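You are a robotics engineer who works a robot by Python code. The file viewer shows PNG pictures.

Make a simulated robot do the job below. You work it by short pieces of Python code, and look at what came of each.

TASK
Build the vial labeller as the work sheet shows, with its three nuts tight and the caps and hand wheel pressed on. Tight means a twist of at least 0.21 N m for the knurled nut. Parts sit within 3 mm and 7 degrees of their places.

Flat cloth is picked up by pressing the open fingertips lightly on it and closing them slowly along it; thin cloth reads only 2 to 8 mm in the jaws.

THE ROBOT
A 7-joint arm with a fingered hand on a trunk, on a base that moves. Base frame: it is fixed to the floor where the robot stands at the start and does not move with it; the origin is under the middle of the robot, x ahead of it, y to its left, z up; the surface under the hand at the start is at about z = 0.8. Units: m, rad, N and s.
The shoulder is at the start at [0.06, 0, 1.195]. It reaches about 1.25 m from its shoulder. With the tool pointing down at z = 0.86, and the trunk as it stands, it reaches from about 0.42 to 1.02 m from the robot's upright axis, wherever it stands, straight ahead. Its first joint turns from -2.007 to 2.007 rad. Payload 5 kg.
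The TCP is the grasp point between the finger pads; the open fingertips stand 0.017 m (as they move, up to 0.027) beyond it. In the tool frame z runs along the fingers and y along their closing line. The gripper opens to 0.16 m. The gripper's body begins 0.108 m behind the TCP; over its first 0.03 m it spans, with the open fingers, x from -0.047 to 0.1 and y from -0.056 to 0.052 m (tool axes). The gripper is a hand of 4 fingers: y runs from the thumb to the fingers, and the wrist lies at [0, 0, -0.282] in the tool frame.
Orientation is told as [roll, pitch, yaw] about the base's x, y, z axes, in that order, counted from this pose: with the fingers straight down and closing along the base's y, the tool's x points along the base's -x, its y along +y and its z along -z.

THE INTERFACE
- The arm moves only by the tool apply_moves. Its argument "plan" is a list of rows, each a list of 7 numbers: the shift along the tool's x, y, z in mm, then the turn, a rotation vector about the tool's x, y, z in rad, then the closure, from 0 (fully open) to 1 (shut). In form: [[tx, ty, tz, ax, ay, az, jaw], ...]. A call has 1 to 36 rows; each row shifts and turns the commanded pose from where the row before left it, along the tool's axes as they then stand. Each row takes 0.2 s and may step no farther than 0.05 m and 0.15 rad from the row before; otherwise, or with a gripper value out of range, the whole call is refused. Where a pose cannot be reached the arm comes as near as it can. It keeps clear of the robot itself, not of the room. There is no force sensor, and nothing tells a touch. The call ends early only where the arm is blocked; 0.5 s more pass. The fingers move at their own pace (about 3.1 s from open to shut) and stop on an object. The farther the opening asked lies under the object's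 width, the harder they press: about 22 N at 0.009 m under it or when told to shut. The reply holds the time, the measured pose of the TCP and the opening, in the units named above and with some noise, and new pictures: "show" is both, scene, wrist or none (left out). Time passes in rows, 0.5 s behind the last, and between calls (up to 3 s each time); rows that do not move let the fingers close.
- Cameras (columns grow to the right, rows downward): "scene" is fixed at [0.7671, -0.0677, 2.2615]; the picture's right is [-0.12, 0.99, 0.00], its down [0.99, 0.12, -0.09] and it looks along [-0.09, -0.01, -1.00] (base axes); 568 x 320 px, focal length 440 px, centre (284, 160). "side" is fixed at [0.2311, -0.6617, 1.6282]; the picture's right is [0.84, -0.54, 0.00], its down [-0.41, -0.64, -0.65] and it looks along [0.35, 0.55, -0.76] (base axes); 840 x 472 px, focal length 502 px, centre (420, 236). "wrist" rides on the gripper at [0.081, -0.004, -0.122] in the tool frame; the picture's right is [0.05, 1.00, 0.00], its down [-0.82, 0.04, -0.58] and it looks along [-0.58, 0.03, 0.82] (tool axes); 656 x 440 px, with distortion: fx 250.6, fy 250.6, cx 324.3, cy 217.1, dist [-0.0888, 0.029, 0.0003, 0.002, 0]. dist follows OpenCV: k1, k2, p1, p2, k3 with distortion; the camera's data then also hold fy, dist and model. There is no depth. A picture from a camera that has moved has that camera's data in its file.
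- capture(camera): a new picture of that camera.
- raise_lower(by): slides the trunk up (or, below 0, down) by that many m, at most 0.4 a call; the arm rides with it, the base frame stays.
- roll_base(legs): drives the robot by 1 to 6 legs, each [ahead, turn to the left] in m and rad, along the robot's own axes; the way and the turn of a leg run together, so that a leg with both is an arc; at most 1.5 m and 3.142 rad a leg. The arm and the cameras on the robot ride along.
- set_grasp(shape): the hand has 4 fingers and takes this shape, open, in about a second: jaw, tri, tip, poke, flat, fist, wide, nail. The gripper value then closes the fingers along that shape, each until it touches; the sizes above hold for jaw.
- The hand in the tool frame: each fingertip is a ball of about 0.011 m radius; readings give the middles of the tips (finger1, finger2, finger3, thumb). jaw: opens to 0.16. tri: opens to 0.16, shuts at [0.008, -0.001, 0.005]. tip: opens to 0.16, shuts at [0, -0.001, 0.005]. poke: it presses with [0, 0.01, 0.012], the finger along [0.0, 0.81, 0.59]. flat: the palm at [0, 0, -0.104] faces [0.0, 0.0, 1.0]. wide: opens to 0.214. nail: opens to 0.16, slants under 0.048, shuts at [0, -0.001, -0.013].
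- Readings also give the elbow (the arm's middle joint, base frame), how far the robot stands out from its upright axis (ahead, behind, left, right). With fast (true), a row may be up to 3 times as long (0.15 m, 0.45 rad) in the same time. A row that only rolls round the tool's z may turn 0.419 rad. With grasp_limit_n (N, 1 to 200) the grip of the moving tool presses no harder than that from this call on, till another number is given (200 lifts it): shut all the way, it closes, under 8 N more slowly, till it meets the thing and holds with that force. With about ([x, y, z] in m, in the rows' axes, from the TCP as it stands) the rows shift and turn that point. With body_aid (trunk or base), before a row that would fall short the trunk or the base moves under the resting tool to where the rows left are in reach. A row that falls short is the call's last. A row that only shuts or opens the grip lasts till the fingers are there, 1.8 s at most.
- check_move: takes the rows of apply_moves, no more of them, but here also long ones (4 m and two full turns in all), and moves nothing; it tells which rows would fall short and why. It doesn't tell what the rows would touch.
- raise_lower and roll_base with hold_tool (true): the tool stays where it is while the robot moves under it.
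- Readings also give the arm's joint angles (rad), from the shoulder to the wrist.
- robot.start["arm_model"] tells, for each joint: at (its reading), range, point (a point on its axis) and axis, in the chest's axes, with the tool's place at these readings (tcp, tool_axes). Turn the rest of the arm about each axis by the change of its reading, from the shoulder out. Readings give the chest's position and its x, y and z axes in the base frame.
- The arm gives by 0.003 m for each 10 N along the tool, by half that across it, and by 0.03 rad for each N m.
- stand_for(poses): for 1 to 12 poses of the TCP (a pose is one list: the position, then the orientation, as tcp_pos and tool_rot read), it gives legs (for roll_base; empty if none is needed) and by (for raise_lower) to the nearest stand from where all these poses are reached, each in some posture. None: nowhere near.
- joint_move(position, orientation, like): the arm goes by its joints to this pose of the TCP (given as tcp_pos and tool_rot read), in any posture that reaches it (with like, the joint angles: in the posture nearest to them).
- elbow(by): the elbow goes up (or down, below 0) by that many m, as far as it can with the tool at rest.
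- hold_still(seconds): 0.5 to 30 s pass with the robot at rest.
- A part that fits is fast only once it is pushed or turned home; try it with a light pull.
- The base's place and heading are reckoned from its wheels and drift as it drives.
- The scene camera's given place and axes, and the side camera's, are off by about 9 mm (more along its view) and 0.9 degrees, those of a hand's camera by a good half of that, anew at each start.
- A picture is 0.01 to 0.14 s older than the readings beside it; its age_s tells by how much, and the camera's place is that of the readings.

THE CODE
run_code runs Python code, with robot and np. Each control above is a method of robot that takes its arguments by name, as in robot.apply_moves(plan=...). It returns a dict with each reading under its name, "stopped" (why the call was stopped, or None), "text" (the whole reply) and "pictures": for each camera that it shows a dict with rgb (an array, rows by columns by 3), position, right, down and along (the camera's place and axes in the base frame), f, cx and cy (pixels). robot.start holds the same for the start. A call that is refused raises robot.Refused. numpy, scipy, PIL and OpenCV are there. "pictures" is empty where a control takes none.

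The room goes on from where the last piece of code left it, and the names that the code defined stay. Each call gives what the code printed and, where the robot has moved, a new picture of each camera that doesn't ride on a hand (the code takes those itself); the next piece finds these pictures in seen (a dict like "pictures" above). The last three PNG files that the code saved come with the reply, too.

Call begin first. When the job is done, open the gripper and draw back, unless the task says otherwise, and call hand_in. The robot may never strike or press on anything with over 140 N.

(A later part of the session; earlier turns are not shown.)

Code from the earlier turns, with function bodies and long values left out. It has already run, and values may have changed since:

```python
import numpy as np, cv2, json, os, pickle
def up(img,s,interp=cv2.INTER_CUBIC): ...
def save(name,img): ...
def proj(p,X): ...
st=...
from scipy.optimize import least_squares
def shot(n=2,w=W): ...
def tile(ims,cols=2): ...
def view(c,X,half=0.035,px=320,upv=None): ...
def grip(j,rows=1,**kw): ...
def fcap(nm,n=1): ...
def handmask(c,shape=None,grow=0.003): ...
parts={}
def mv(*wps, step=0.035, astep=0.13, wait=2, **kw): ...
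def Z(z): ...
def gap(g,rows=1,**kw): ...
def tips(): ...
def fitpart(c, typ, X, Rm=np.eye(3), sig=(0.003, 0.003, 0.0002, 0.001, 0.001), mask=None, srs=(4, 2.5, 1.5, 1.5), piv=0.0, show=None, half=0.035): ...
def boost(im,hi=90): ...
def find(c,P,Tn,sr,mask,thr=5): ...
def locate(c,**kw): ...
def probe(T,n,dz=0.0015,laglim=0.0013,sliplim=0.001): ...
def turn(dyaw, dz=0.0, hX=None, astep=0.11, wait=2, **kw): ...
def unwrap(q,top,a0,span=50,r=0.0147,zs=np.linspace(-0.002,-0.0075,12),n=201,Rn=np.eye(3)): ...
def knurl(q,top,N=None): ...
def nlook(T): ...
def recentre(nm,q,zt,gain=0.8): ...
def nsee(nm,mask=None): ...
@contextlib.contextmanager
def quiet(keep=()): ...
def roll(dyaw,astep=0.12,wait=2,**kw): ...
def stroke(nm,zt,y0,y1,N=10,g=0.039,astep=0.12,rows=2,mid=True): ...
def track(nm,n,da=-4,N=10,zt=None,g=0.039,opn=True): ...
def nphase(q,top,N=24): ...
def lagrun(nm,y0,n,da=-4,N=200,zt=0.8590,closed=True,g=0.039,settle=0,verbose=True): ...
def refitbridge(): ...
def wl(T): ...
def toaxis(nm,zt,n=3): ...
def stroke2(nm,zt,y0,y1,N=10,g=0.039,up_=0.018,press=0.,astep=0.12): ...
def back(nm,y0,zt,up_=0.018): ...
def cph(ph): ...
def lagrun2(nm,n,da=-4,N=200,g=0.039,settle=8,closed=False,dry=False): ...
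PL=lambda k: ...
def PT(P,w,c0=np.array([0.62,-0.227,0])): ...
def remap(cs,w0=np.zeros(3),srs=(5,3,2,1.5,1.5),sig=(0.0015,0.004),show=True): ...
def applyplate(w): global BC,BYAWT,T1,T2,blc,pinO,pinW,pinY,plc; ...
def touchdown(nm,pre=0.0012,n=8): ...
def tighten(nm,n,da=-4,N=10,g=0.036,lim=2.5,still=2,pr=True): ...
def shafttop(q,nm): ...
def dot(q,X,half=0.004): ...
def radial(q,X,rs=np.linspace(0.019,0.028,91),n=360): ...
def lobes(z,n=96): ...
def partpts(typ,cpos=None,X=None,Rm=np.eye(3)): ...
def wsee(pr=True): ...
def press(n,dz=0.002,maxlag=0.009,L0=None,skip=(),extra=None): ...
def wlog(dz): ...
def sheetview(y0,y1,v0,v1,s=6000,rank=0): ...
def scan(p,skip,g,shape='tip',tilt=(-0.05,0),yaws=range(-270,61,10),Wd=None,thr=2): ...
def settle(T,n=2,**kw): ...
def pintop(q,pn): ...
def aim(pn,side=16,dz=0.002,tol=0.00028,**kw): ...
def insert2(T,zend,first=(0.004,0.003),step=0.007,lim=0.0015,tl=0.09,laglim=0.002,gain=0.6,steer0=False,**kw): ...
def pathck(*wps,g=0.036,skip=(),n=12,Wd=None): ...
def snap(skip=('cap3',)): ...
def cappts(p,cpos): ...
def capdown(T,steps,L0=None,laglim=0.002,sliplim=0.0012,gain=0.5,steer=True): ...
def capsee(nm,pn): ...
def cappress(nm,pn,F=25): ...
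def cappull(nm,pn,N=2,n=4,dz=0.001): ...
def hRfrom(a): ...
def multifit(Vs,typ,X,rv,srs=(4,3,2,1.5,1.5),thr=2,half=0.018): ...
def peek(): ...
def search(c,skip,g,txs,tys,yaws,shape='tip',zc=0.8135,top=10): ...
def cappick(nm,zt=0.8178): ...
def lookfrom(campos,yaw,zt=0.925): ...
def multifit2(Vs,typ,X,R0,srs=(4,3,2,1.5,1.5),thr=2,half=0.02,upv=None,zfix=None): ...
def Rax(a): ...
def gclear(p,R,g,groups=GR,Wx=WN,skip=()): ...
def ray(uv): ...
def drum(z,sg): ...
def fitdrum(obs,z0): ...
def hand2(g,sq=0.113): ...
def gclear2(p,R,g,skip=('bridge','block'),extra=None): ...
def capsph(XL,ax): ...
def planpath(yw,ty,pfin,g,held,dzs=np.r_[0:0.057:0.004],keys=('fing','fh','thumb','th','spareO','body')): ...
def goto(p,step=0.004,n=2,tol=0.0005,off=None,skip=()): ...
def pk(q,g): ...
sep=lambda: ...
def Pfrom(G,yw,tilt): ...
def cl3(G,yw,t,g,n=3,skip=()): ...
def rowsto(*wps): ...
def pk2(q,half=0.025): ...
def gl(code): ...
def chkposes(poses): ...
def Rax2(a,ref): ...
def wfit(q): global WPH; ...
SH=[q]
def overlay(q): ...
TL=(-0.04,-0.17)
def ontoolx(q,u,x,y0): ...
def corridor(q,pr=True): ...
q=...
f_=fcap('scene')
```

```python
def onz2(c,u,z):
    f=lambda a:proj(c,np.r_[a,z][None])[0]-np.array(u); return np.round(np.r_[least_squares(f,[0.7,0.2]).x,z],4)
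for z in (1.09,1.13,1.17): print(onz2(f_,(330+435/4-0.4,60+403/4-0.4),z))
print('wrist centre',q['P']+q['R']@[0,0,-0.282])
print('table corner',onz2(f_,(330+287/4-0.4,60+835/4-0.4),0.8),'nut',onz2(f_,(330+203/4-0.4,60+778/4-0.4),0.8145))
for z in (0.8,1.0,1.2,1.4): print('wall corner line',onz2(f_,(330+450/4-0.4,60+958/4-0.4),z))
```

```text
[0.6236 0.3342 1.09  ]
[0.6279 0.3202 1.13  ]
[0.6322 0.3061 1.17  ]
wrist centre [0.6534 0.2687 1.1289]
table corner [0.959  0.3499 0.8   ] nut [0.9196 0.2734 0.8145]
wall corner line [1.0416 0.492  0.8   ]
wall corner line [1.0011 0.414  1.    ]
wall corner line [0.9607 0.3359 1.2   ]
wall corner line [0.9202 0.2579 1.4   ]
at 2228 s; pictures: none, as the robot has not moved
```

```python
def stepx(x,y,z,step=0.008):
    mv(([x,y,z],None,None,step),wait=3)
    with quiet(): q=locate(shot())
    o=corridor(q); print('     meas-cmd',np.round((np.array(st.r['tcp_pos'])-st.p)*1e3,1),st.r['stopped']); return q,o
for x in (0.73,0.76,0.79,0.82,0.85):
    q,o=stepx(x,0.2865,0.85)
    if st.r['stopped'] or ('foot' in o and abs(o['foot'][0]-212.7)>2): print('check!'); break
save('a.png',overlay(q))
f_=fcap('scene'); save('b.png',up(f_['rgb'][60:300,330:480],4))
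```

```text
P [0.7307 0.2868 0.8508] {'tableL': (343.6, 12, 0.3), 'foot': (212.5, 15, 0.1), 'tableB': (957.5, 50, 0.3)} elbow [0.4654, 0.0699, 1.4829]
     meas-cmd [0.6 0.7 0.6] None
  P [0.762  0.2875 0.8519] {'sheet': (212.8, 6, 0.1), 'tableL': (344.6, 11, 0.1), 'foot': (213.0, 8, 0.1), 'tableB': (962.0, 46, 0.3)} elbow [0.4796, 0.0623, 1.4652]
     meas-cmd [ 1.  -0.5  0.9] None
  P [0.7921 0.2877 0.8521] {'sheet': (213.2, 12, 0.1), 'tableL': (344.9, 10, 0.2), 'foot': (213.0, 14, 0.1), 'tableB': (961.2, 34, 0.6)} elbow [0.4913, 0.0565, 1.4464]
     meas-cmd [1.7 0.2 1.5] None
  P [0.8209 0.2871 0.8508] {'sheet': (213.0, 16, 0.0), 'tableL': (344.0, 10, 0.2), 'foot': (213.2, 23, 0.0), 'tableB': (958.3, 17, 0.1)} elbow [0.5014, 0.0525, 1.4261]
     meas-cmd [2.3 0.1 1.6] None
  P [0.851  0.2861 0.8507] {'sheet': (212.2, 31, 0.0), 'tableL': (342.8, 10, 0.2), 'foot': (212.4, 32, 0.1)} elbow [0.5075, 0.0522, 1.4079]
     meas-cmd [ 1.7 -0.8  1.4] None
at 2236 s; pictures: scene, side, a.png, b.png
```

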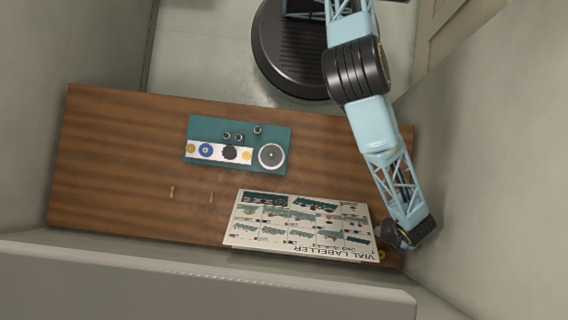

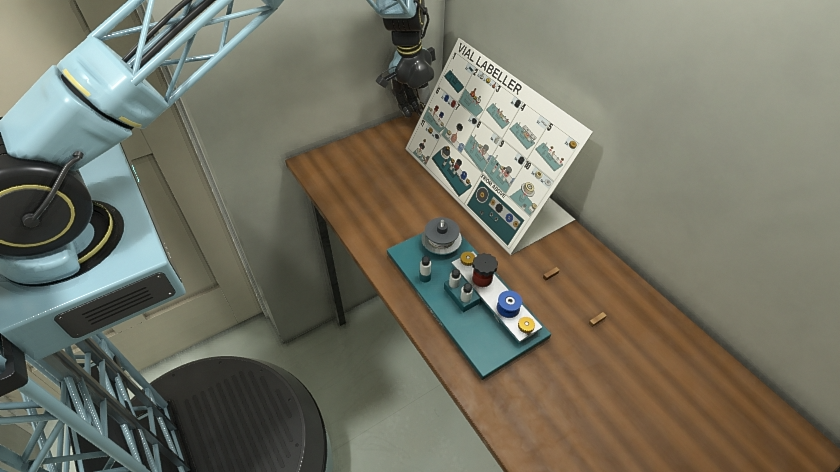

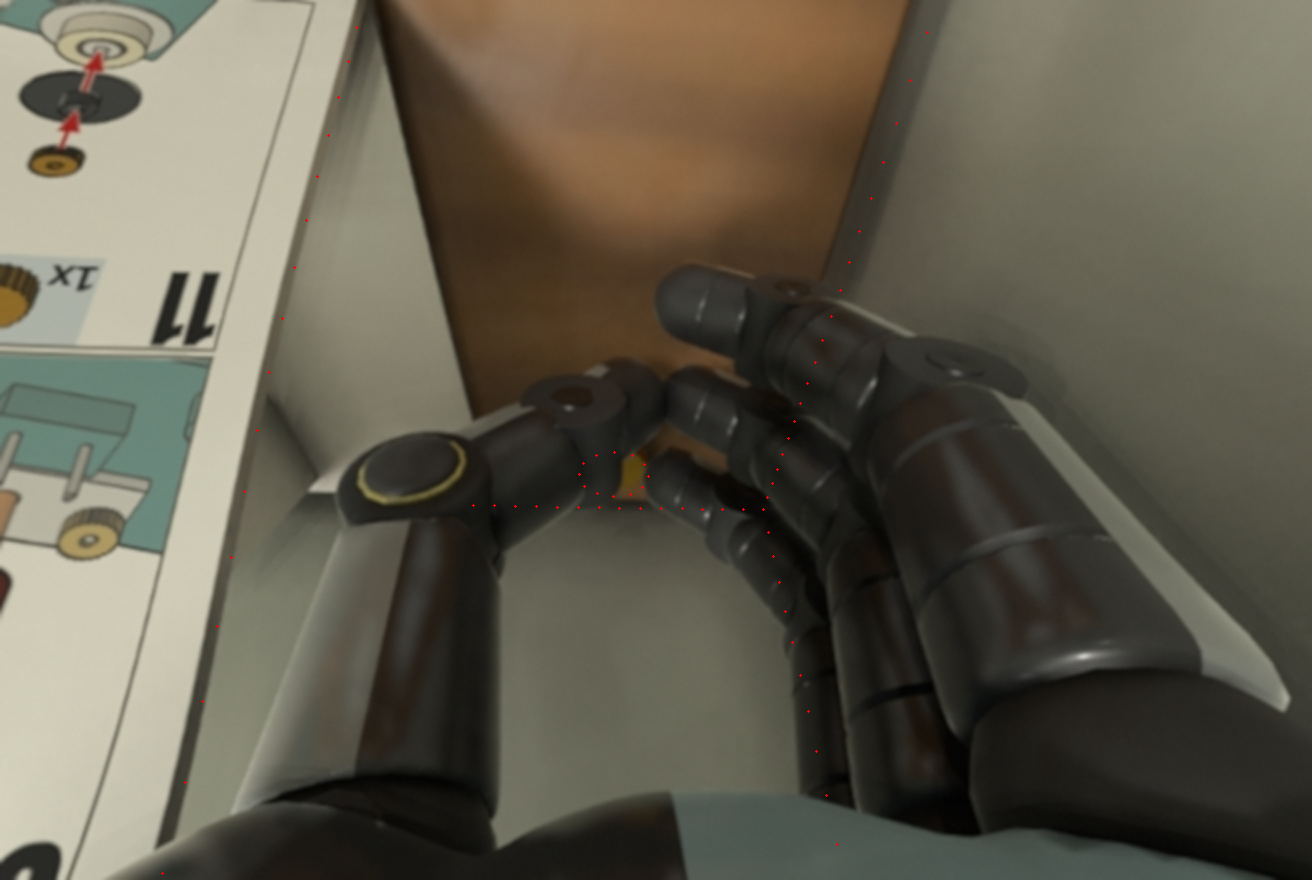

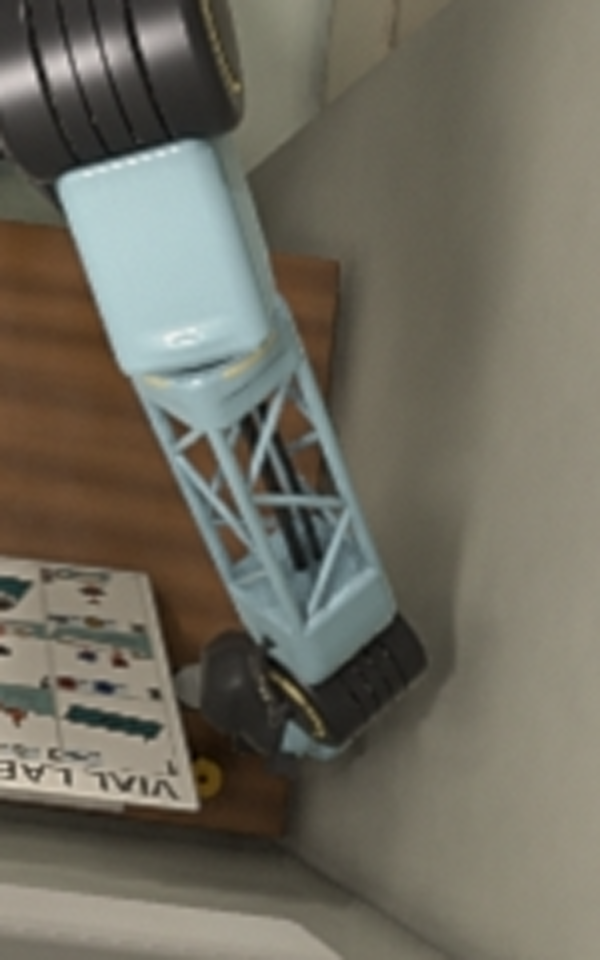

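```python
for c_ in st.shots[-8:]:
    if 'P' in c_ and c_['P'][0]>0.69 and c_['P'][0]<0.83:
        o=fitpart(c_,'nut',[0.921,0.2725,0.8]); print(np.round(c_['P'],3),o['X'],o['frac'],o['n'])
q,o=stepx(0.88,0.286,0.85); q,o=stepx(0.905,0.2855,0.85)
gap(0.014,1); mv(wait=2)
with quiet(): q=locate(shot())
o=fitpart(q,'nut',[0.921,0.2725,0.8]); print(o['X'],o['frac'],o['n'],o['sd'])
save('a.png',boost(o['img'])); save('b.png',overlay(q))
```

```text
[0.701 0.28  0.851] [0.9179 0.271  0.8   ] 0.8064516129032258 88
[0.731 0.287 0.851] [0.9184 0.2711 0.8   ] 0.7096774193548387 80
[0.761 0.287 0.85 ] [0.9173 0.2713 0.8   ] 0.7311827956989247 80
[0.791 0.287 0.851] [0.9185 0.2713 0.8   ] 0.6451612903225806 66
[0.821 0.287 0.851] [0.9201 0.2715 0.8   ] 0.21505376344086022 20
  P [0.88   0.2861 0.8498] {'sheet': (211.9, 15, 0.0), 'tableL': (342.6, 10, 0.3), 'foot': (212.3, 42, 0.1)} elbow [0.5207, 0.052, 1.3867]
     meas-cmd [-0.2 -0.4 -0.1] None
  P [0.9058 0.2869 0.8498] {'tableL': (343.6, 10, 0.1), 'foot': (213.5, 36, 0.1)} elbow [0.5273, 0.0516, 1.3636]
     meas-cmd [ 0.3  1.6 -1.2] None
[0.9183 0.2718 0.8   ] 0.2978723404255319 36 [0.0002 0.0001 0.0002 0.001  0.001 ]
at 2240 s; pictures: scene, side, a.png, b.png
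```

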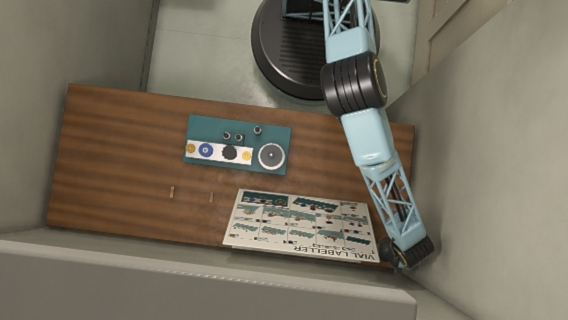

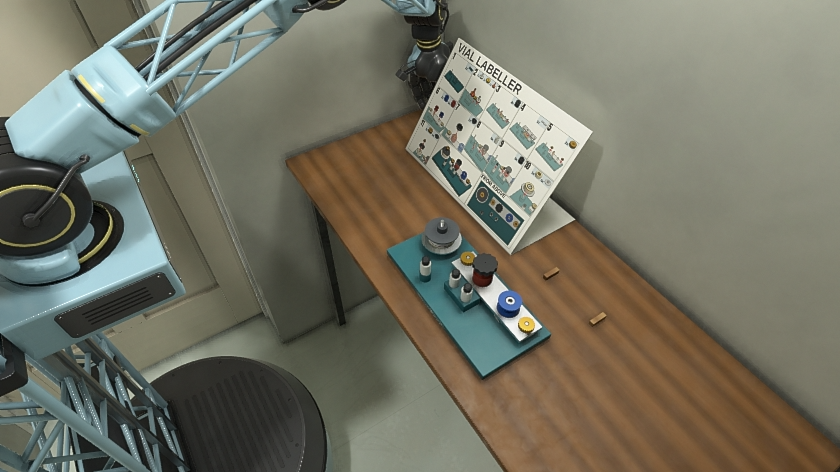

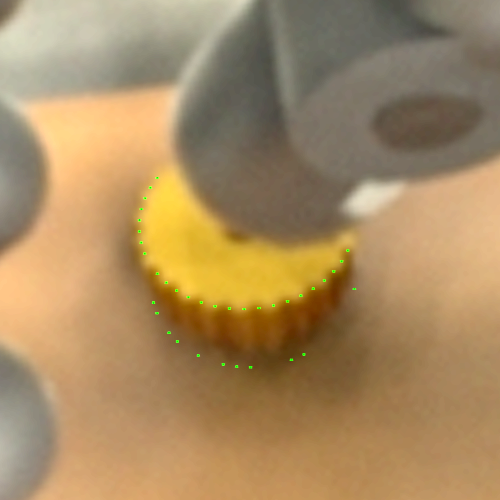

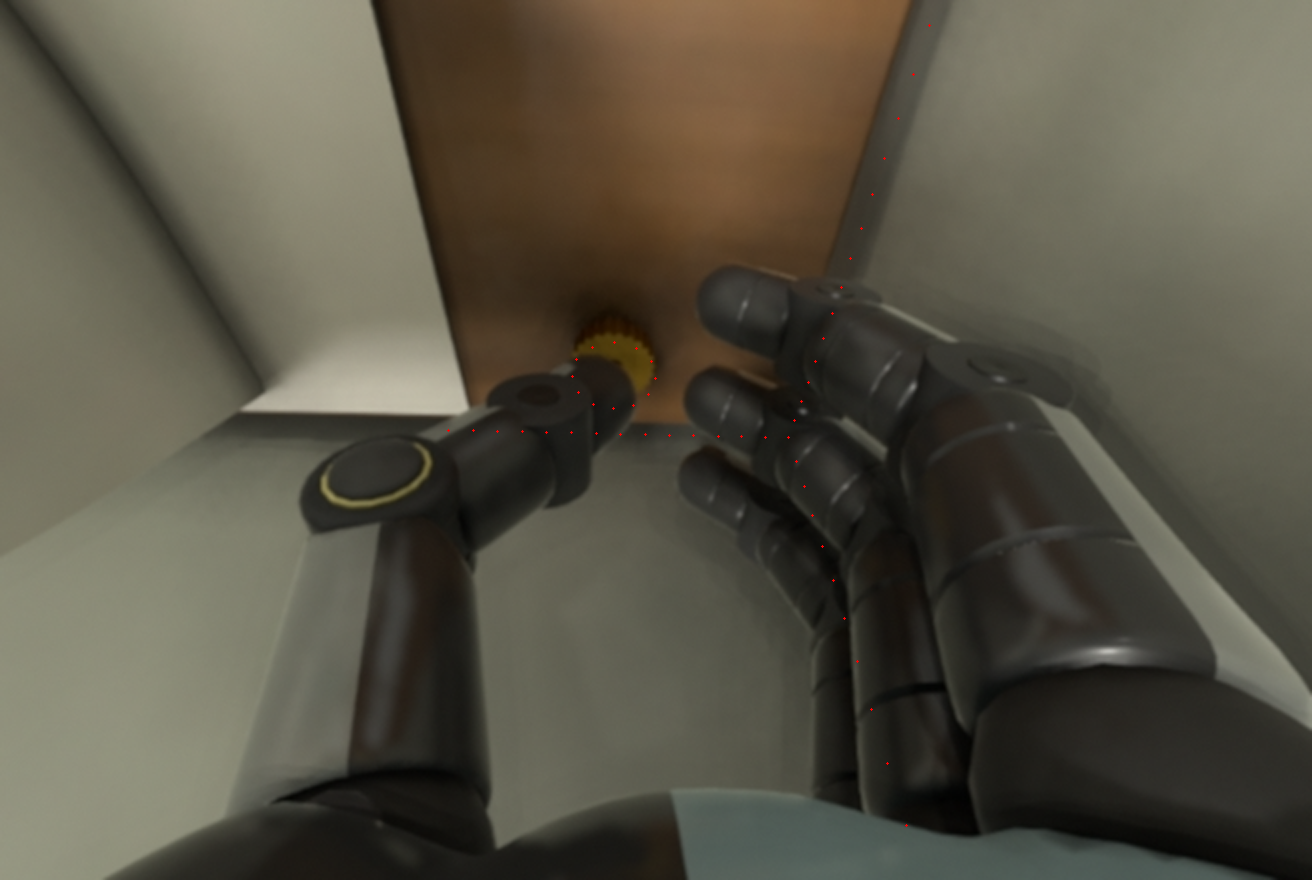

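```python
parts['nut3']=(np.array([0.9183,0.2715,0.8]),'nut')
gap(0.003,2); mv(wait=2); print(tips())
def thumbsee(pred=None,pr=True):
    with quiet(): q=locate(shot())
    tp=np.array(st.r['fingertips']); tw=q['P']+q['R']@tp[3]
    o=fitpart(q,'nut',parts['nut3'][0] if pred is None else pred,sig=(0.003,0.003,0.0008,0.001,0.001))
    o['d']=o['X']-tw
    if pr: print('  nut',np.round(o['X'],4),'frac %.2f n %d'%(o['frac'],o['n']),'nut-thumb',np.round(o['d']*1e3,1),'thumb',np.round(tp[3]*1e3,1),'meas-cmd',np.round((np.array(st.r['tcp_pos'])-st.p)*1e3,1),'cmd z %.4f'%st.p[2])
    return q,o
for dz in (0.010,0.004):
    q,o=thumbsee(); mv((st.p+o['d']+[0,0,0.0266+dz],None,None,0.005),wait=3)
q,o=thumbsee(); mv((st.p+np.r_[0.8*o['d'][:2],0],None,None,0.005),wait=3); q,o=thumbsee()
save('a.png',boost(o['img']))
```

```text
[[30.4, 6.2, 6.1], [0.3, 9.1, 7.1], [-30.4, 6.0, 5.7], [-0.8, -10.2, 4.4]]
  nut [0.9186 0.2716 0.7997] frac 0.30 n 34 nut-thumb [ 11.3  -4.5 -45.5] thumb [ -0.8 -10.2   4.4] meas-cmd [ 0.3  1.5 -1.2] cmd z 0.8500
  nut [0.9184 0.2716 0.8001] frac 0.25 n 29 nut-thumb [ -0.3  -0.1 -36.9] thumb [ -0.8 -10.2   4.4] meas-cmd [1.4 0.8 0.9] cmd z 0.8411
  nut [0.9205 0.2729 0.8   ] frac 0.12 n 17 nut-thumb [  2.1   1.4 -30.1] thumb [ -0.8 -10.2   4.4] meas-cmd [ 1.3  0.1 -0.4] cmd z 0.8347
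  nut [0.9176 0.2717 0.8   ] frac 0.14 n 23 nut-thumb [ -2.5  -1.4 -30.1] thumb [ -0.8 -10.2   4.4] meas-cmd [ 1.4  1.2 -0. ] cmd z 0.8347
at 2246 s; pictures: scene, side, a.png
```

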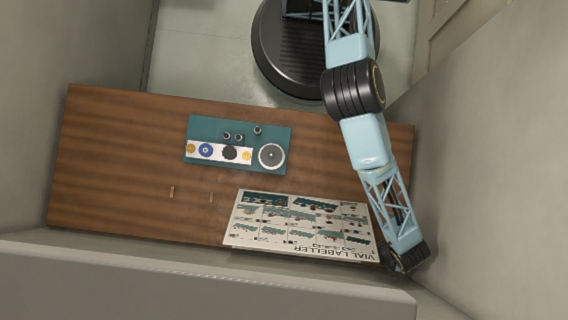

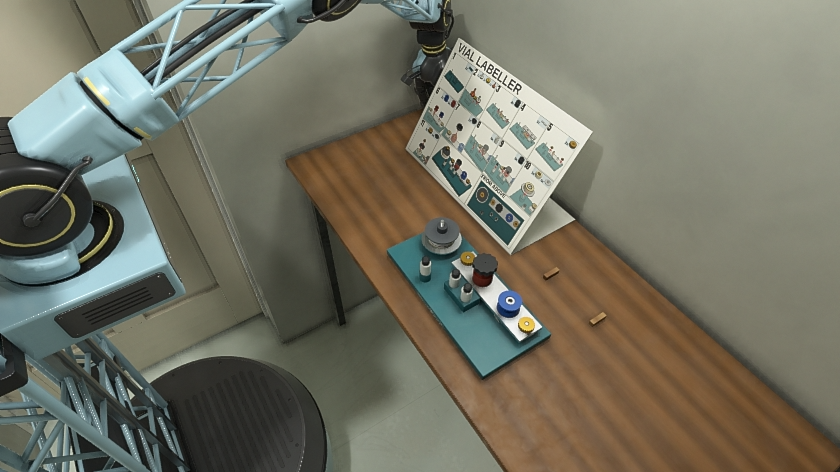

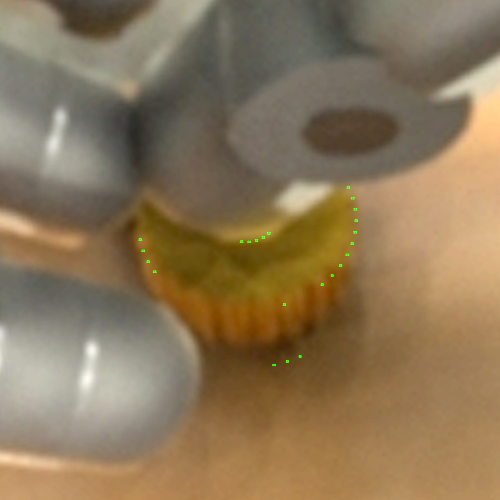

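```python
mv((st.p+[0,0,0.003],),wait=1); gap(0.005,2); mv(wait=3); print(tips())
N3=np.array([0.9184,0.2716,0.8]); parts['nut3']=(N3.copy(),'nut')
def thumbw(n=3):
    L=[]
    for i in range(n):
        with quiet(): q=locate(shot())
        L.append(q['P']+q['R']@np.array(st.r['fingertips'])[3])
    return np.mean(L,0),q
for dz in (0.004,0.002):
    tw,q=thumbw(); print(np.round((tw-N3)*1e3,1)); mv((st.p+(N3+[0,0,0.0266+dz]-tw)*[0.8,0.8,1],None,None,0.004),wait=3)
ims=[]
for i in range(5):
    tw,q=thumbw(); print('thumb-nut',np.round((tw-N3)*1e3,1),'cmd z %.4f'%st.p[2],tips()[3],'meas-cmd',np.round((np.array(st.r['tcp_pos'])-st.p)*1e3,1))
    v=view(q,N3+[0,0,0.0145],0.03,400,upv=-q['R'][:,2]); ims.append(boost(v['rgb']))
    if i<4: mv((st.p+[0,0,-0.001],),wait=3)
save('a.png',tile(ims,3))
```

```text
[[29.6, 13.3, 7.9], [0.8, 12.3, 7.3], [-29.9, 12.8, 6.9], [-0.2, -14.7, 4.1]]
[ 2.  -3.3 33.5]
[ 0.6 -0.9 31.2]
thumb-nut [ 0.5 -0.7 30.2] cmd z 0.8323 [-0.2, -14.7, 4.1] meas-cmd [3.4 1.6 3.3]
thumb-nut [ 0.3 -0.8 29.3] cmd z 0.8313 [-0.2, -14.7, 4.1] meas-cmd [2.9 0.6 3.4]
thumb-nut [ 0.8 -1.  29.4] cmd z 0.8303 [-0.2, -14.7, 4.1] meas-cmd [2.8 0.3 4.9]
thumb-nut [ 0.8 -1.  29. ] cmd z 0.8293 [-0.2, -14.7, 4.1] meas-cmd [2.6 0.1 5.6]
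thumb-nut [ 0.9 -0.9 28.7] cmd z 0.8283 [-0.2, -14.7, 4.1] meas-cmd [2.6 0.3 6.7]
at 2254 s; pictures: scene, side, a.png
```

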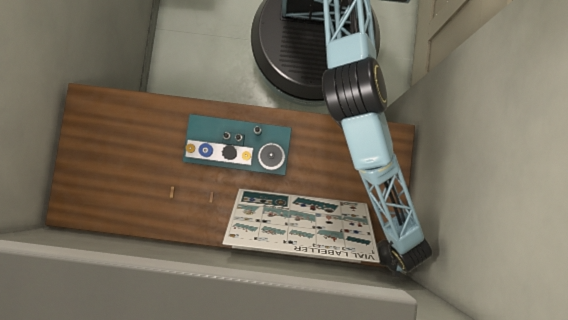

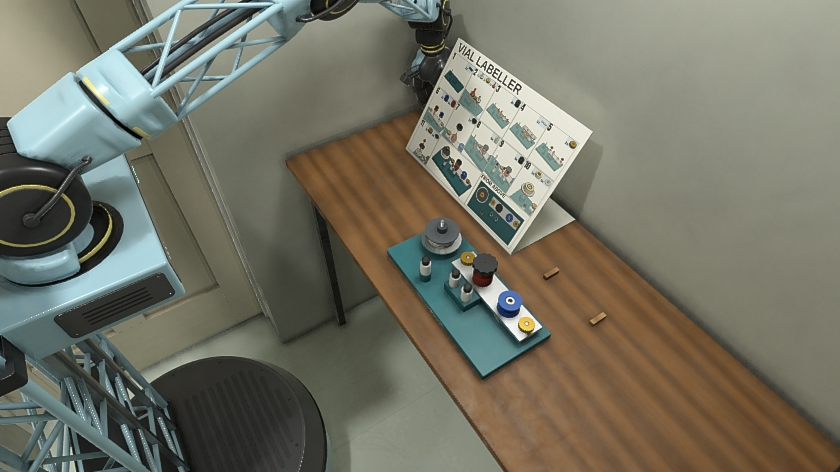

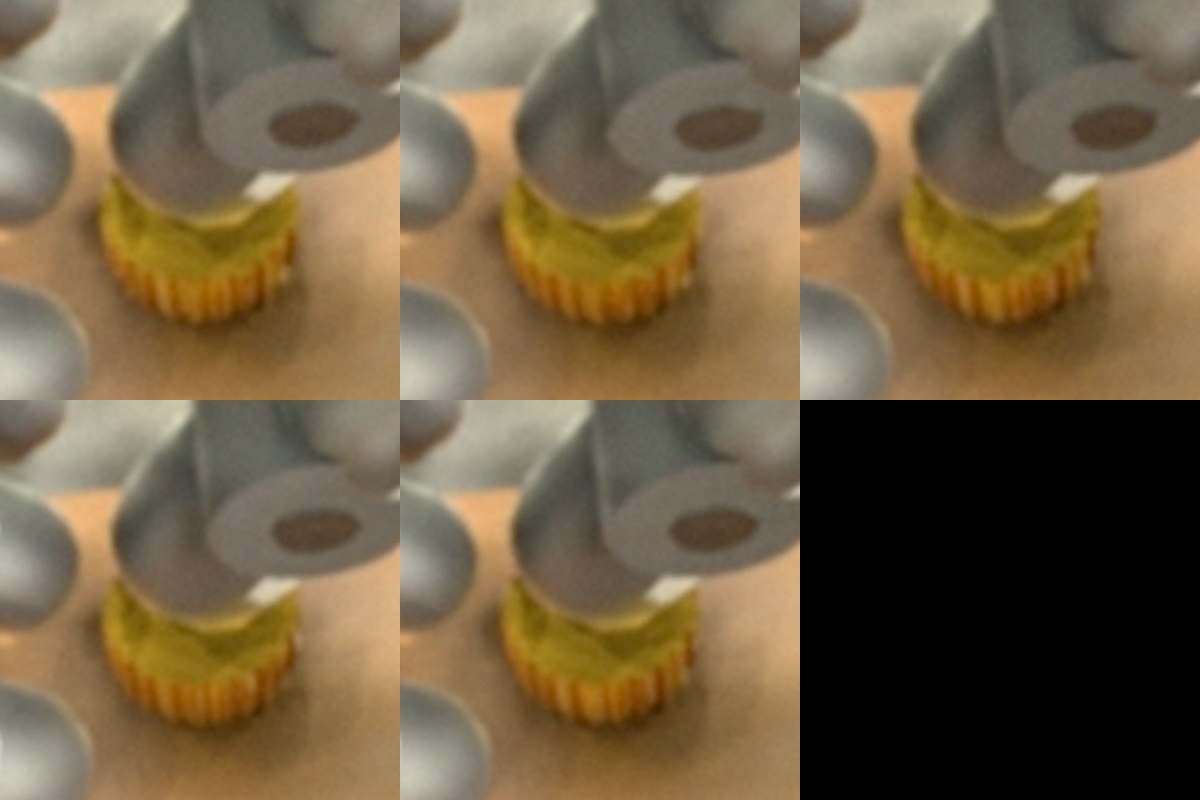

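```python
mv((Z(0.8322),None,None,0.002),wait=3)
def nutv(q):
    tw=q['P']+q['R']@np.array(st.r['fingertips'])[3]
    v=view(q,np.r_[tw[:2],0.8145],0.03,400,upv=-q['R'][:,2]); im=boost(v['rgb']); cv2.drawMarker(im,(200,200),(255,0,0),cv2.MARKER_CROSS,12,1); return im,tw
def dragto(x,y=None,z=None,step=0.003):
    mv(([x,st.p[1] if y is None else y,st.p[2] if z is None else z],None,None,step),wait=3)
    with quiet(): q=locate(shot())
    im,tw=nutv(q); print('cmd',np.round(st.p,4),'meas-cmd',np.round((np.array(st.r['tcp_pos'])-st.p)*1e3,1),'thumb',np.round(tw,4),tips()[3],st.r['stopped'] or ''); return q,im
ims=[]
for x in (st.p[0],st.p[0]-0.005,st.p[0]-0.012):
    q,im=dragto(x); ims.append(im)
save('a.png',tile(ims,3)); corridor(q)
```

```text
cmd [0.9156 0.2853 0.8322] meas-cmd [1.9 0.6 2.4] thumb [0.9186 0.2699 0.8299] [-0.2, -16.0, 4.0] 
cmd [0.9106 0.2853 0.8322] meas-cmd [2.7 1.5 3.5] thumb [0.9127 0.2704 0.8295] [-0.4, -15.7, 3.8] 
cmd [0.9036 0.2853 0.8322] meas-cmd [2.4 0.6 2.7] thumb [0.9055 0.2708 0.8302] [0.0, -15.2, 3.3] 
  P [0.9048 0.2858 0.834 ] {'tableL': (343.1, 10, 0.2), 'foot': (212.8, 38, 0.1)} elbow [0.5313, 0.0593, 1.3564]
at 2259 s; pictures: scene, side, a.png
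```

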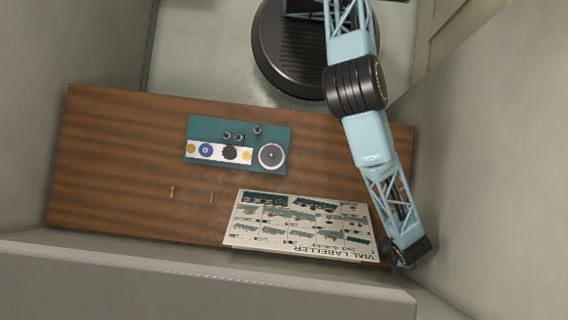

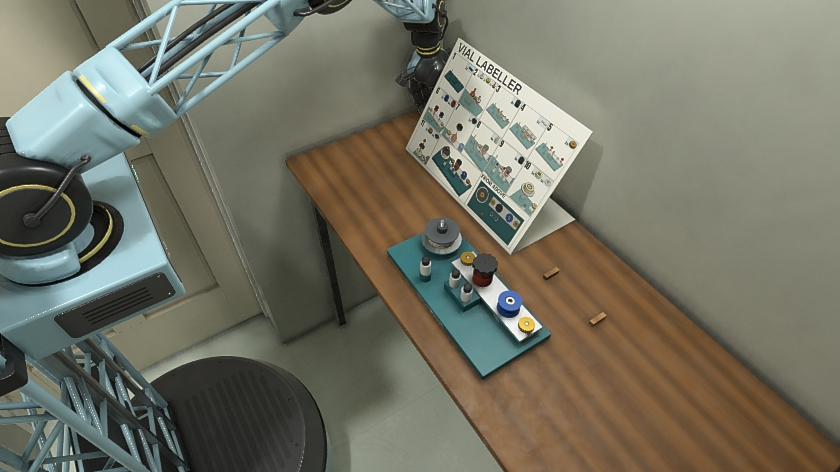

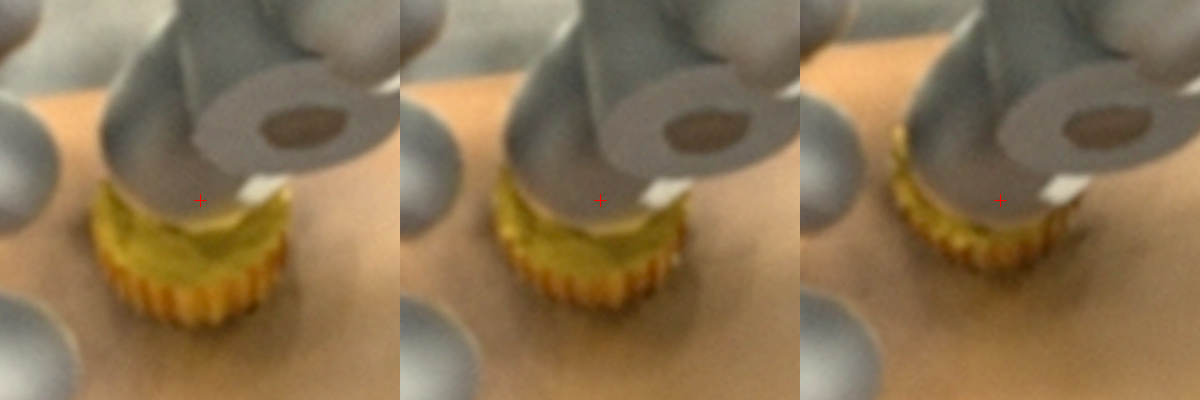

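```python
mv((Z(0.846),None,None,0.005),wait=1)
TL2=(0.0,-0.12)
mv(([0.913,0.2745,0.846],None,TL2,0.004),wait=2)
gap(0.038,2); mv(wait=2); print(tips())
with quiet(): q=locate(shot())
corridor(q)
o=fitpart(q,'nut',[0.9155,0.2716,0.8]); print(o['X'],o['frac'],o['n'],o['sd'])
save('a.png',boost(o['img'])); save('b.png',overlay(q))
```

```text
[[30.1, 30.2, 6.4], [-0.2, 30.0, 6.0], [-30.4, 30.0, 6.7], [0.5, -32.2, 5.0]]
  P [0.915  0.2757 0.8462] {'tableL': (342.8, 9, 0.1), 'foot': (212.8, 34, 0.1), 'tableB': (958.8, 22, 0.2)} elbow [0.534, 0.0643, 1.3459]
[0.9184 0.2716 0.8   ] 0.723404255319149 75 [0.0002 0.0001 0.0002 0.001  0.001 ]
at 2263 s; pictures: scene, side, a.png, b.png
```

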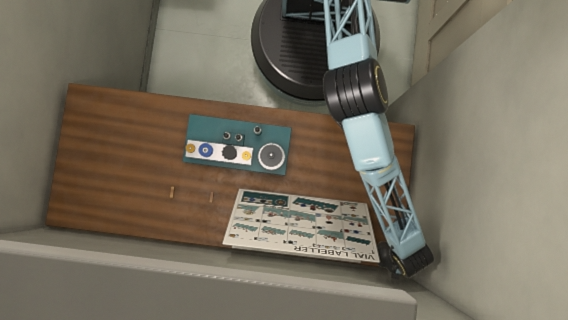

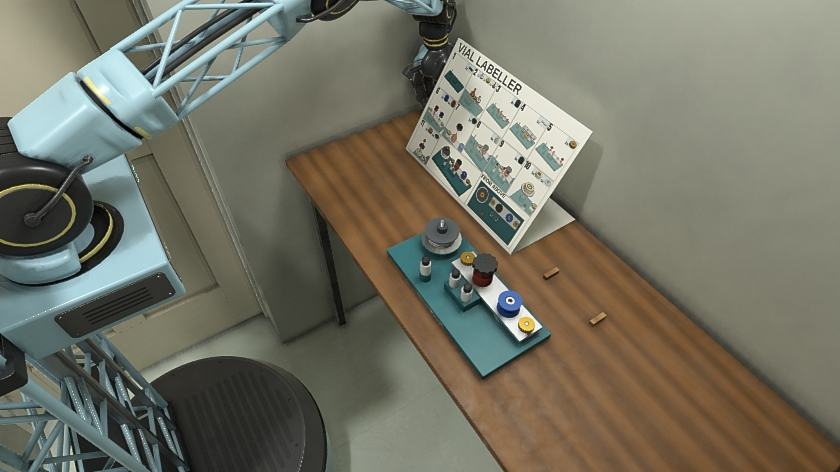

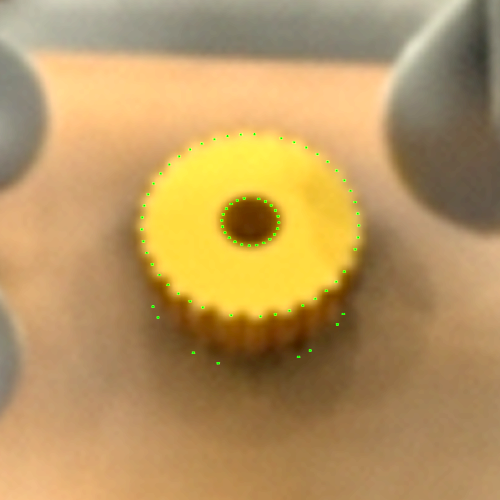

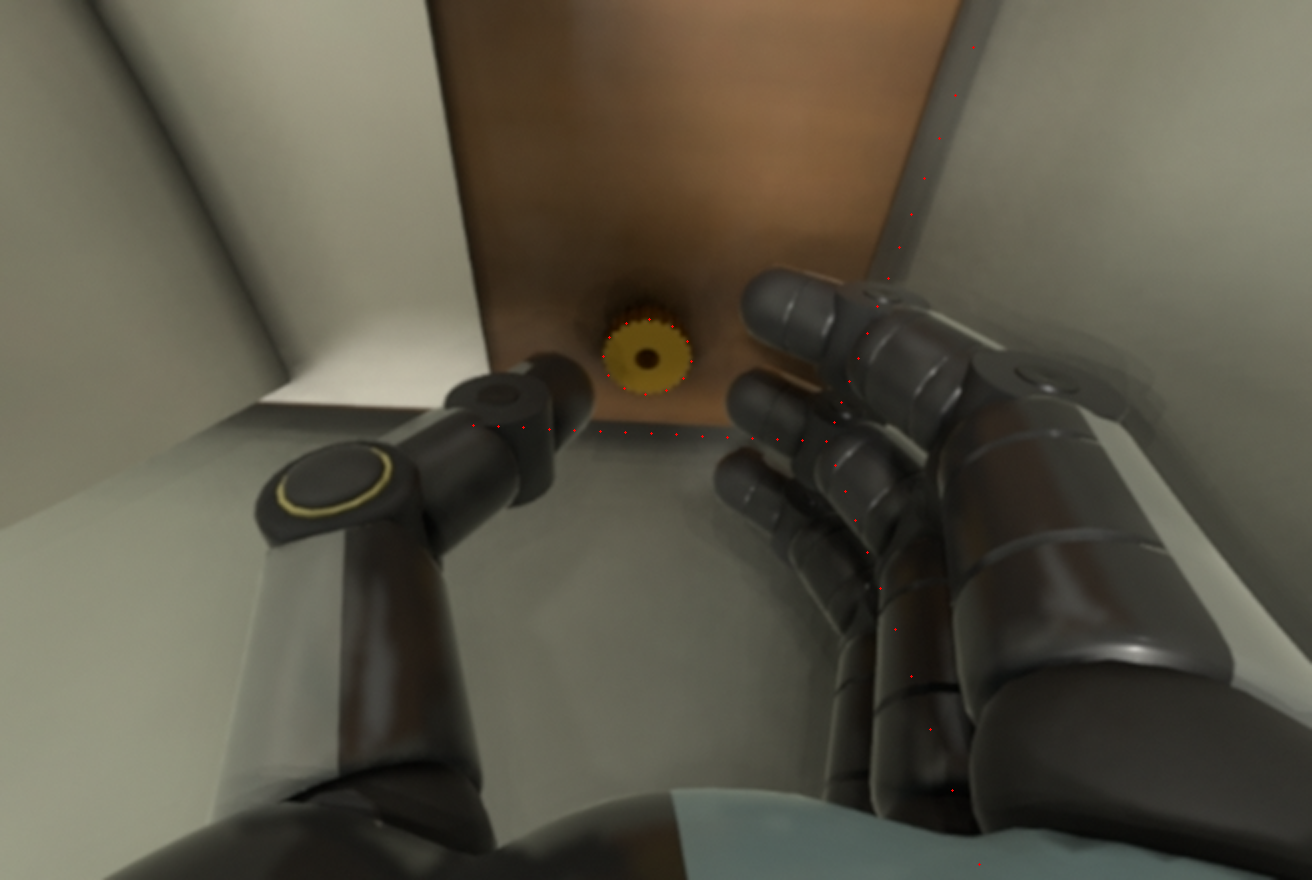

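```python
def nutrel(pr=True):
    with quiet(): q=locate(shot())
    o=fitpart(q,'nut',parts['nut3'][0],sig=(0.003,0.003,0.001,0.001,0.001)); tp=np.array(st.r['fingertips'])
    o['t']=q['R'].T@(o['X']+[0,0,0.0145]-q['P'])
    if pr: print('  nut',np.round(o['X'],4),'frac %.2f'%o['frac'],'top in tool',np.round(o['t']*1e3,1),'P',np.round(q['P'],4),'meas-cmd',np.round((np.array(st.r['tcp_pos'])-st.p)*1e3,1),'gap',st.r['finger_gap'],st.r['stopped'] or '')
    return q,o
for zt in (0.836,0.829,0.825,0.8235,0.8225):
    q,o=nutrel(); tgt=np.r_[o['X'][:2]+[-0.0007,0.0015],zt]; mv((st.p+(tgt-q['P'])*[0.8,0.8,1],None,None,0.004),wait=3)
q,o=nutrel(); print(tips(),st.p); save('a.png',boost(o['img'])); save('b.png',up(q['rgb'],2))
```

```text
nut [0.9184 0.2716 0.8   ] frac 0.73 top in tool [ 0.3 -4.  31.8] P [0.915  0.2756 0.8461] meas-cmd [ 2.5  1.4 -0.3] gap 0.0365 
  nut [0.9184 0.2716 0.8001] frac 0.66 top in tool [ 0.4 -1.8 21.9] P [0.9162 0.2734 0.8364] meas-cmd [1.9 1.1 1.3] gap 0.0365 
  nut [0.9187 0.2718 0.7996] frac 0.71 top in tool [ 1.1 -1.  14.9] P [0.918  0.2728 0.8291] meas-cmd [1.7 0.6 0.1] gap 0.0365 
  nut [0.9185 0.2716 0.7999] frac 0.70 top in tool [ 0.2 -1.7 10.5] P [0.9174 0.2733 0.8249] meas-cmd [1.2 0.  0.7] gap 0.0365 
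  nut [0.9181 0.2716 0.8003] frac 0.66 top in tool [ 0.4 -1.9  8.8] P [0.9176 0.2736 0.8236] meas-cmd [1.3 1.8 0.5] gap 0.0365 
  nut [0.9183 0.2716 0.8002] frac 0.69 top in tool [ 0.5 -1.1  7.9] P [0.9178 0.2727 0.8226] meas-cmd [1.8 1.7 0.9] gap 0.0366 
[[30.2, 30.0, 5.5], [-0.2, 30.0, 6.0], [-30.4, 30.0, 6.7], [0.5, -32.2, 5.0]] [0.9166 0.2721 0.8219]
at 2268 s; pictures: scene, side, a.png, b.png
```

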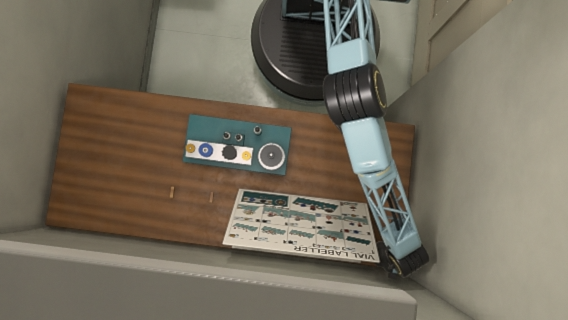

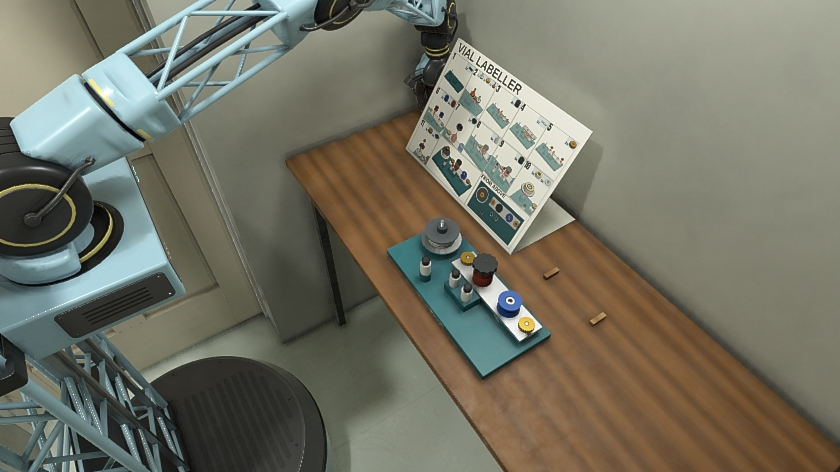

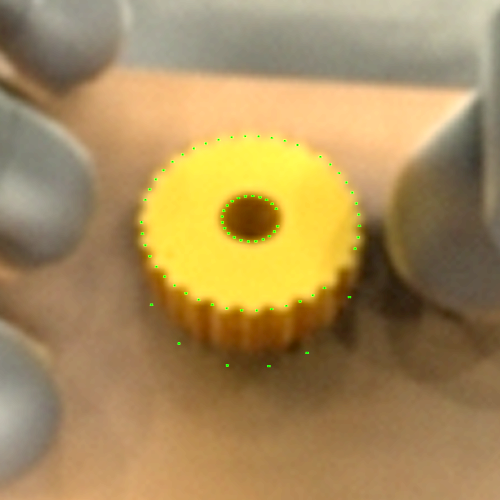

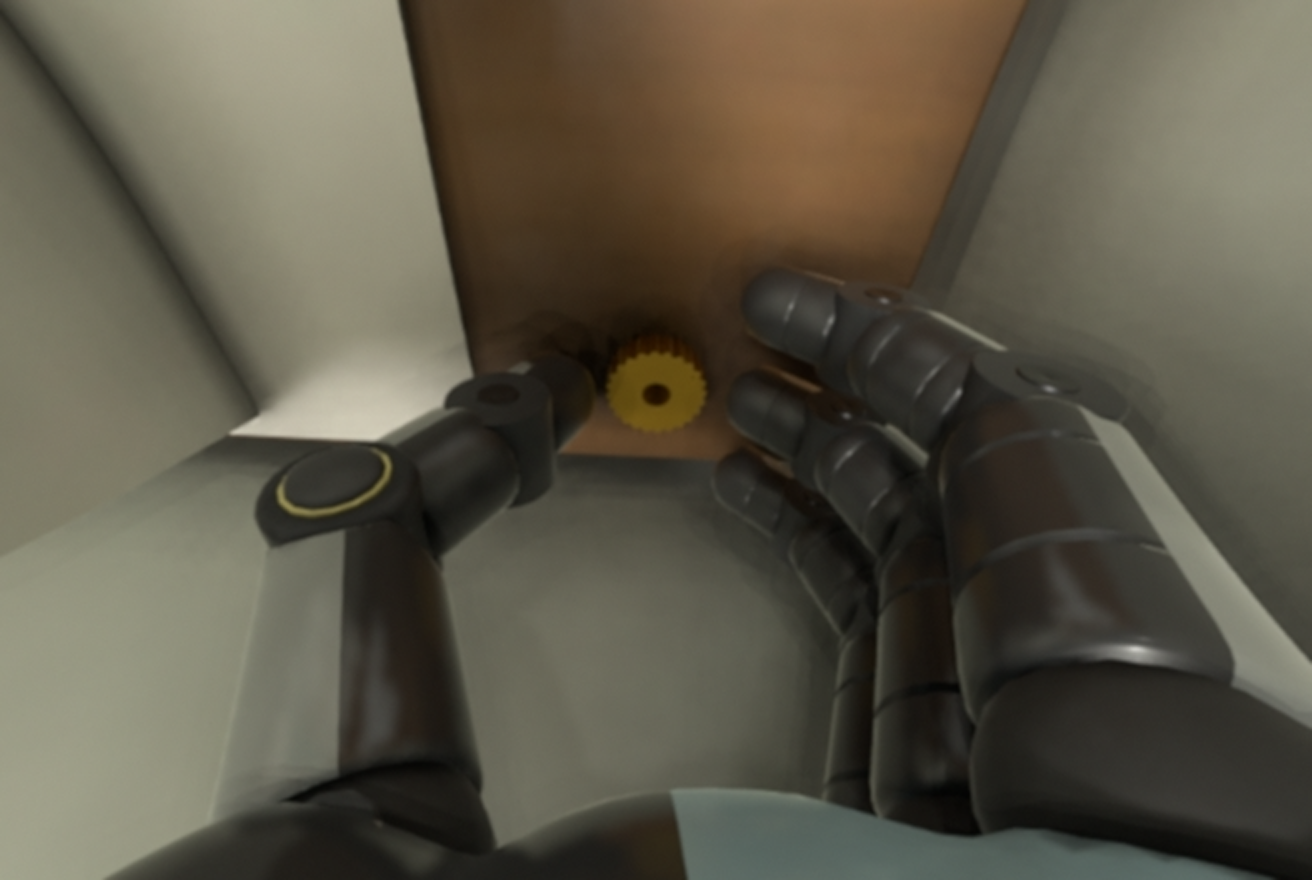

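```python
grip(1.0,3,grasp_limit_n=5); print(tips()); q,o=nutrel(); ims=[boost(o['img'])]
def carry(p_,step=0.004):
    d=np.array(p_)-st.p; mv((p_,None,None,step),wait=3); parts['nut3']=(parts['nut3'][0]+d,'nut')
    q,o=nutrel(); print('     ',tips()); parts['nut3']=(o['X'].copy(),'nut'); ims.append(boost(o['img'])); return q,o
if st.r['finger_gap']>0.02:
    q,o=carry(st.p+[-0.002,0.001,0.002],0.002)
    q,o=carry(st.p+[-0.012,0.003,0.0])
save('a.png',tile(ims,3))
```

```text
[[30.5, 12.4, 6.4], [0.4, 23.7, 6.8], [-30.1, 8.7, 7.3], [0.1, -26.6, 3.7]]
  nut [0.9185 0.2718 0.7999] frac 0.55 top in tool [0.3 0.  8. ] P [0.9179 0.2718 0.8223] meas-cmd [1.8 2.  0.8] gap 0.0158
at 2270 s; pictures: scene, side, a.png
```

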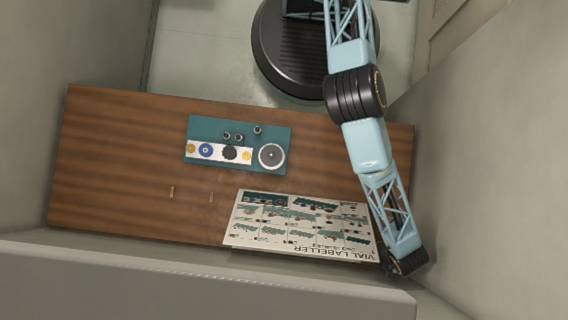

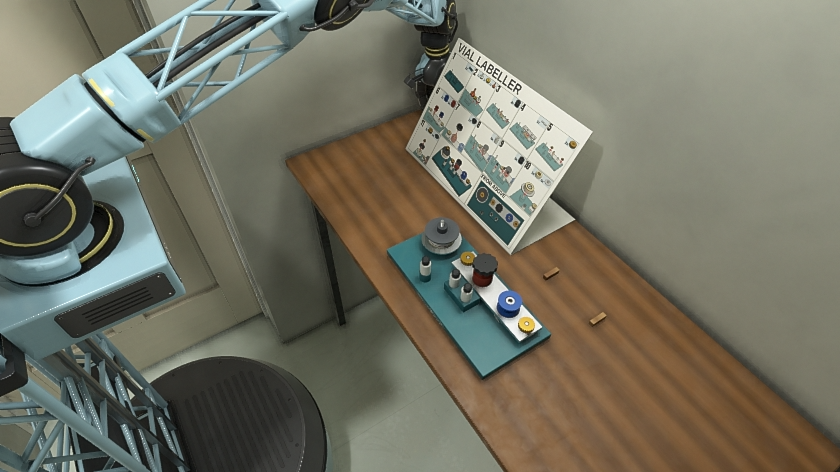

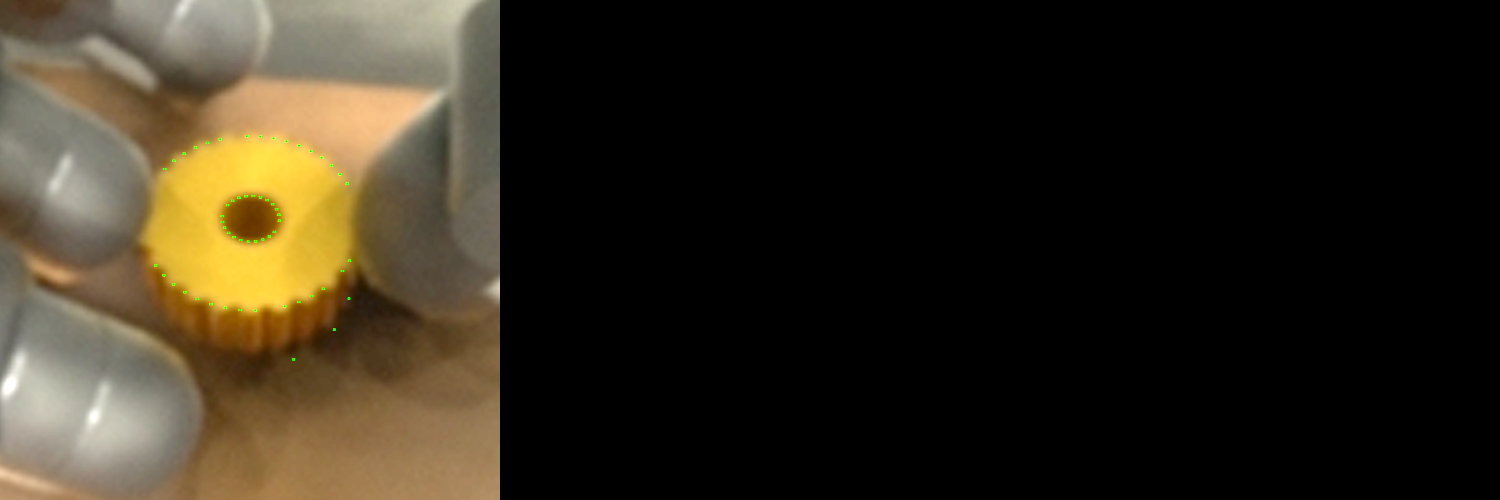

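```python
ims=[]
q,o=carry(st.p+[-0.002,0.001,0.002],0.002)
q,o=carry(st.p+[-0.012,0.003,0.0])
if sep()>0.046:
    q,o=carry([0.88,0.2785,st.p[2]]); corridor(q)
if sep()>0.046:
    q,o=carry([0.856,0.2785,st.p[2]]); corridor(q)
save('a.png',tile(ims,4)); save('b.png',up(q['rgb'],2))
```

```text
nut [0.9166 0.2727 0.8017] frac 0.49 top in tool [0.4 1.3 7.6] P [0.9162 0.2714 0.8238] meas-cmd [ 2.1 -0.8 -0.6] gap 0.0148 
      [[30.5, 8.9, 4.7], [0.2, 24.0, 6.5], [-29.5, 5.2, 6.2], [0.1, -23.2, 4.1]]
  nut [0.9046 0.276  0.8017] frac 0.53 top in tool [-0.3  1.2  8.6] P [0.9033 0.2747 0.8247] meas-cmd [1.5 1.6 2.7] gap 0.0148 
      [[30.5, 8.9, 4.7], [0.2, 24.0, 6.5], [-29.5, 5.2, 6.2], [0.1, -23.2, 4.1]]
  nut [0.8822 0.2784 0.8015] frac 0.51 top in tool [-0.4  1.   8.8] P [0.8808 0.2774 0.8248] meas-cmd [1.9 0.3 1.4] gap 0.0149 
      [[30.5, 8.9, 4.7], [-0.2, 24.6, 6.2], [-29.5, 5.2, 6.2], [0.1, -23.2, 4.1]]
  P [0.8808 0.2774 0.8248] {'tableL': (342.2, 5, 0.1), 'foot': (210.9, 30, 0.1), 'tableB': (957.2, 14, 0.1)} elbow [0.5313, 0.0602, 1.3595]
  nut [0.8586 0.2787 0.8009] frac 0.45 top in tool [-0.5  0.9  9. ] P [0.8571 0.2778 0.8243] meas-cmd [1.9 0.8 1.7] gap 0.0149 
      [[30.5, 8.9, 4.7], [-0.2, 24.6, 6.2], [-29.5, 5.2, 6.2], [0.1, -23.2, 4.1]]
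  P [0.8571 0.2778 0.8243] {'sheet': (211.8, 23, 0.0), 'tableL': (341.8, 10, 0.1), 'foot': (211.6, 23, 0.1), 'tableB': (958.1, 29, 0.2)} elbow [0.5231, 0.0577, 1.3813]
at 2276 s; pictures: scene, side, a.png, b.png
```

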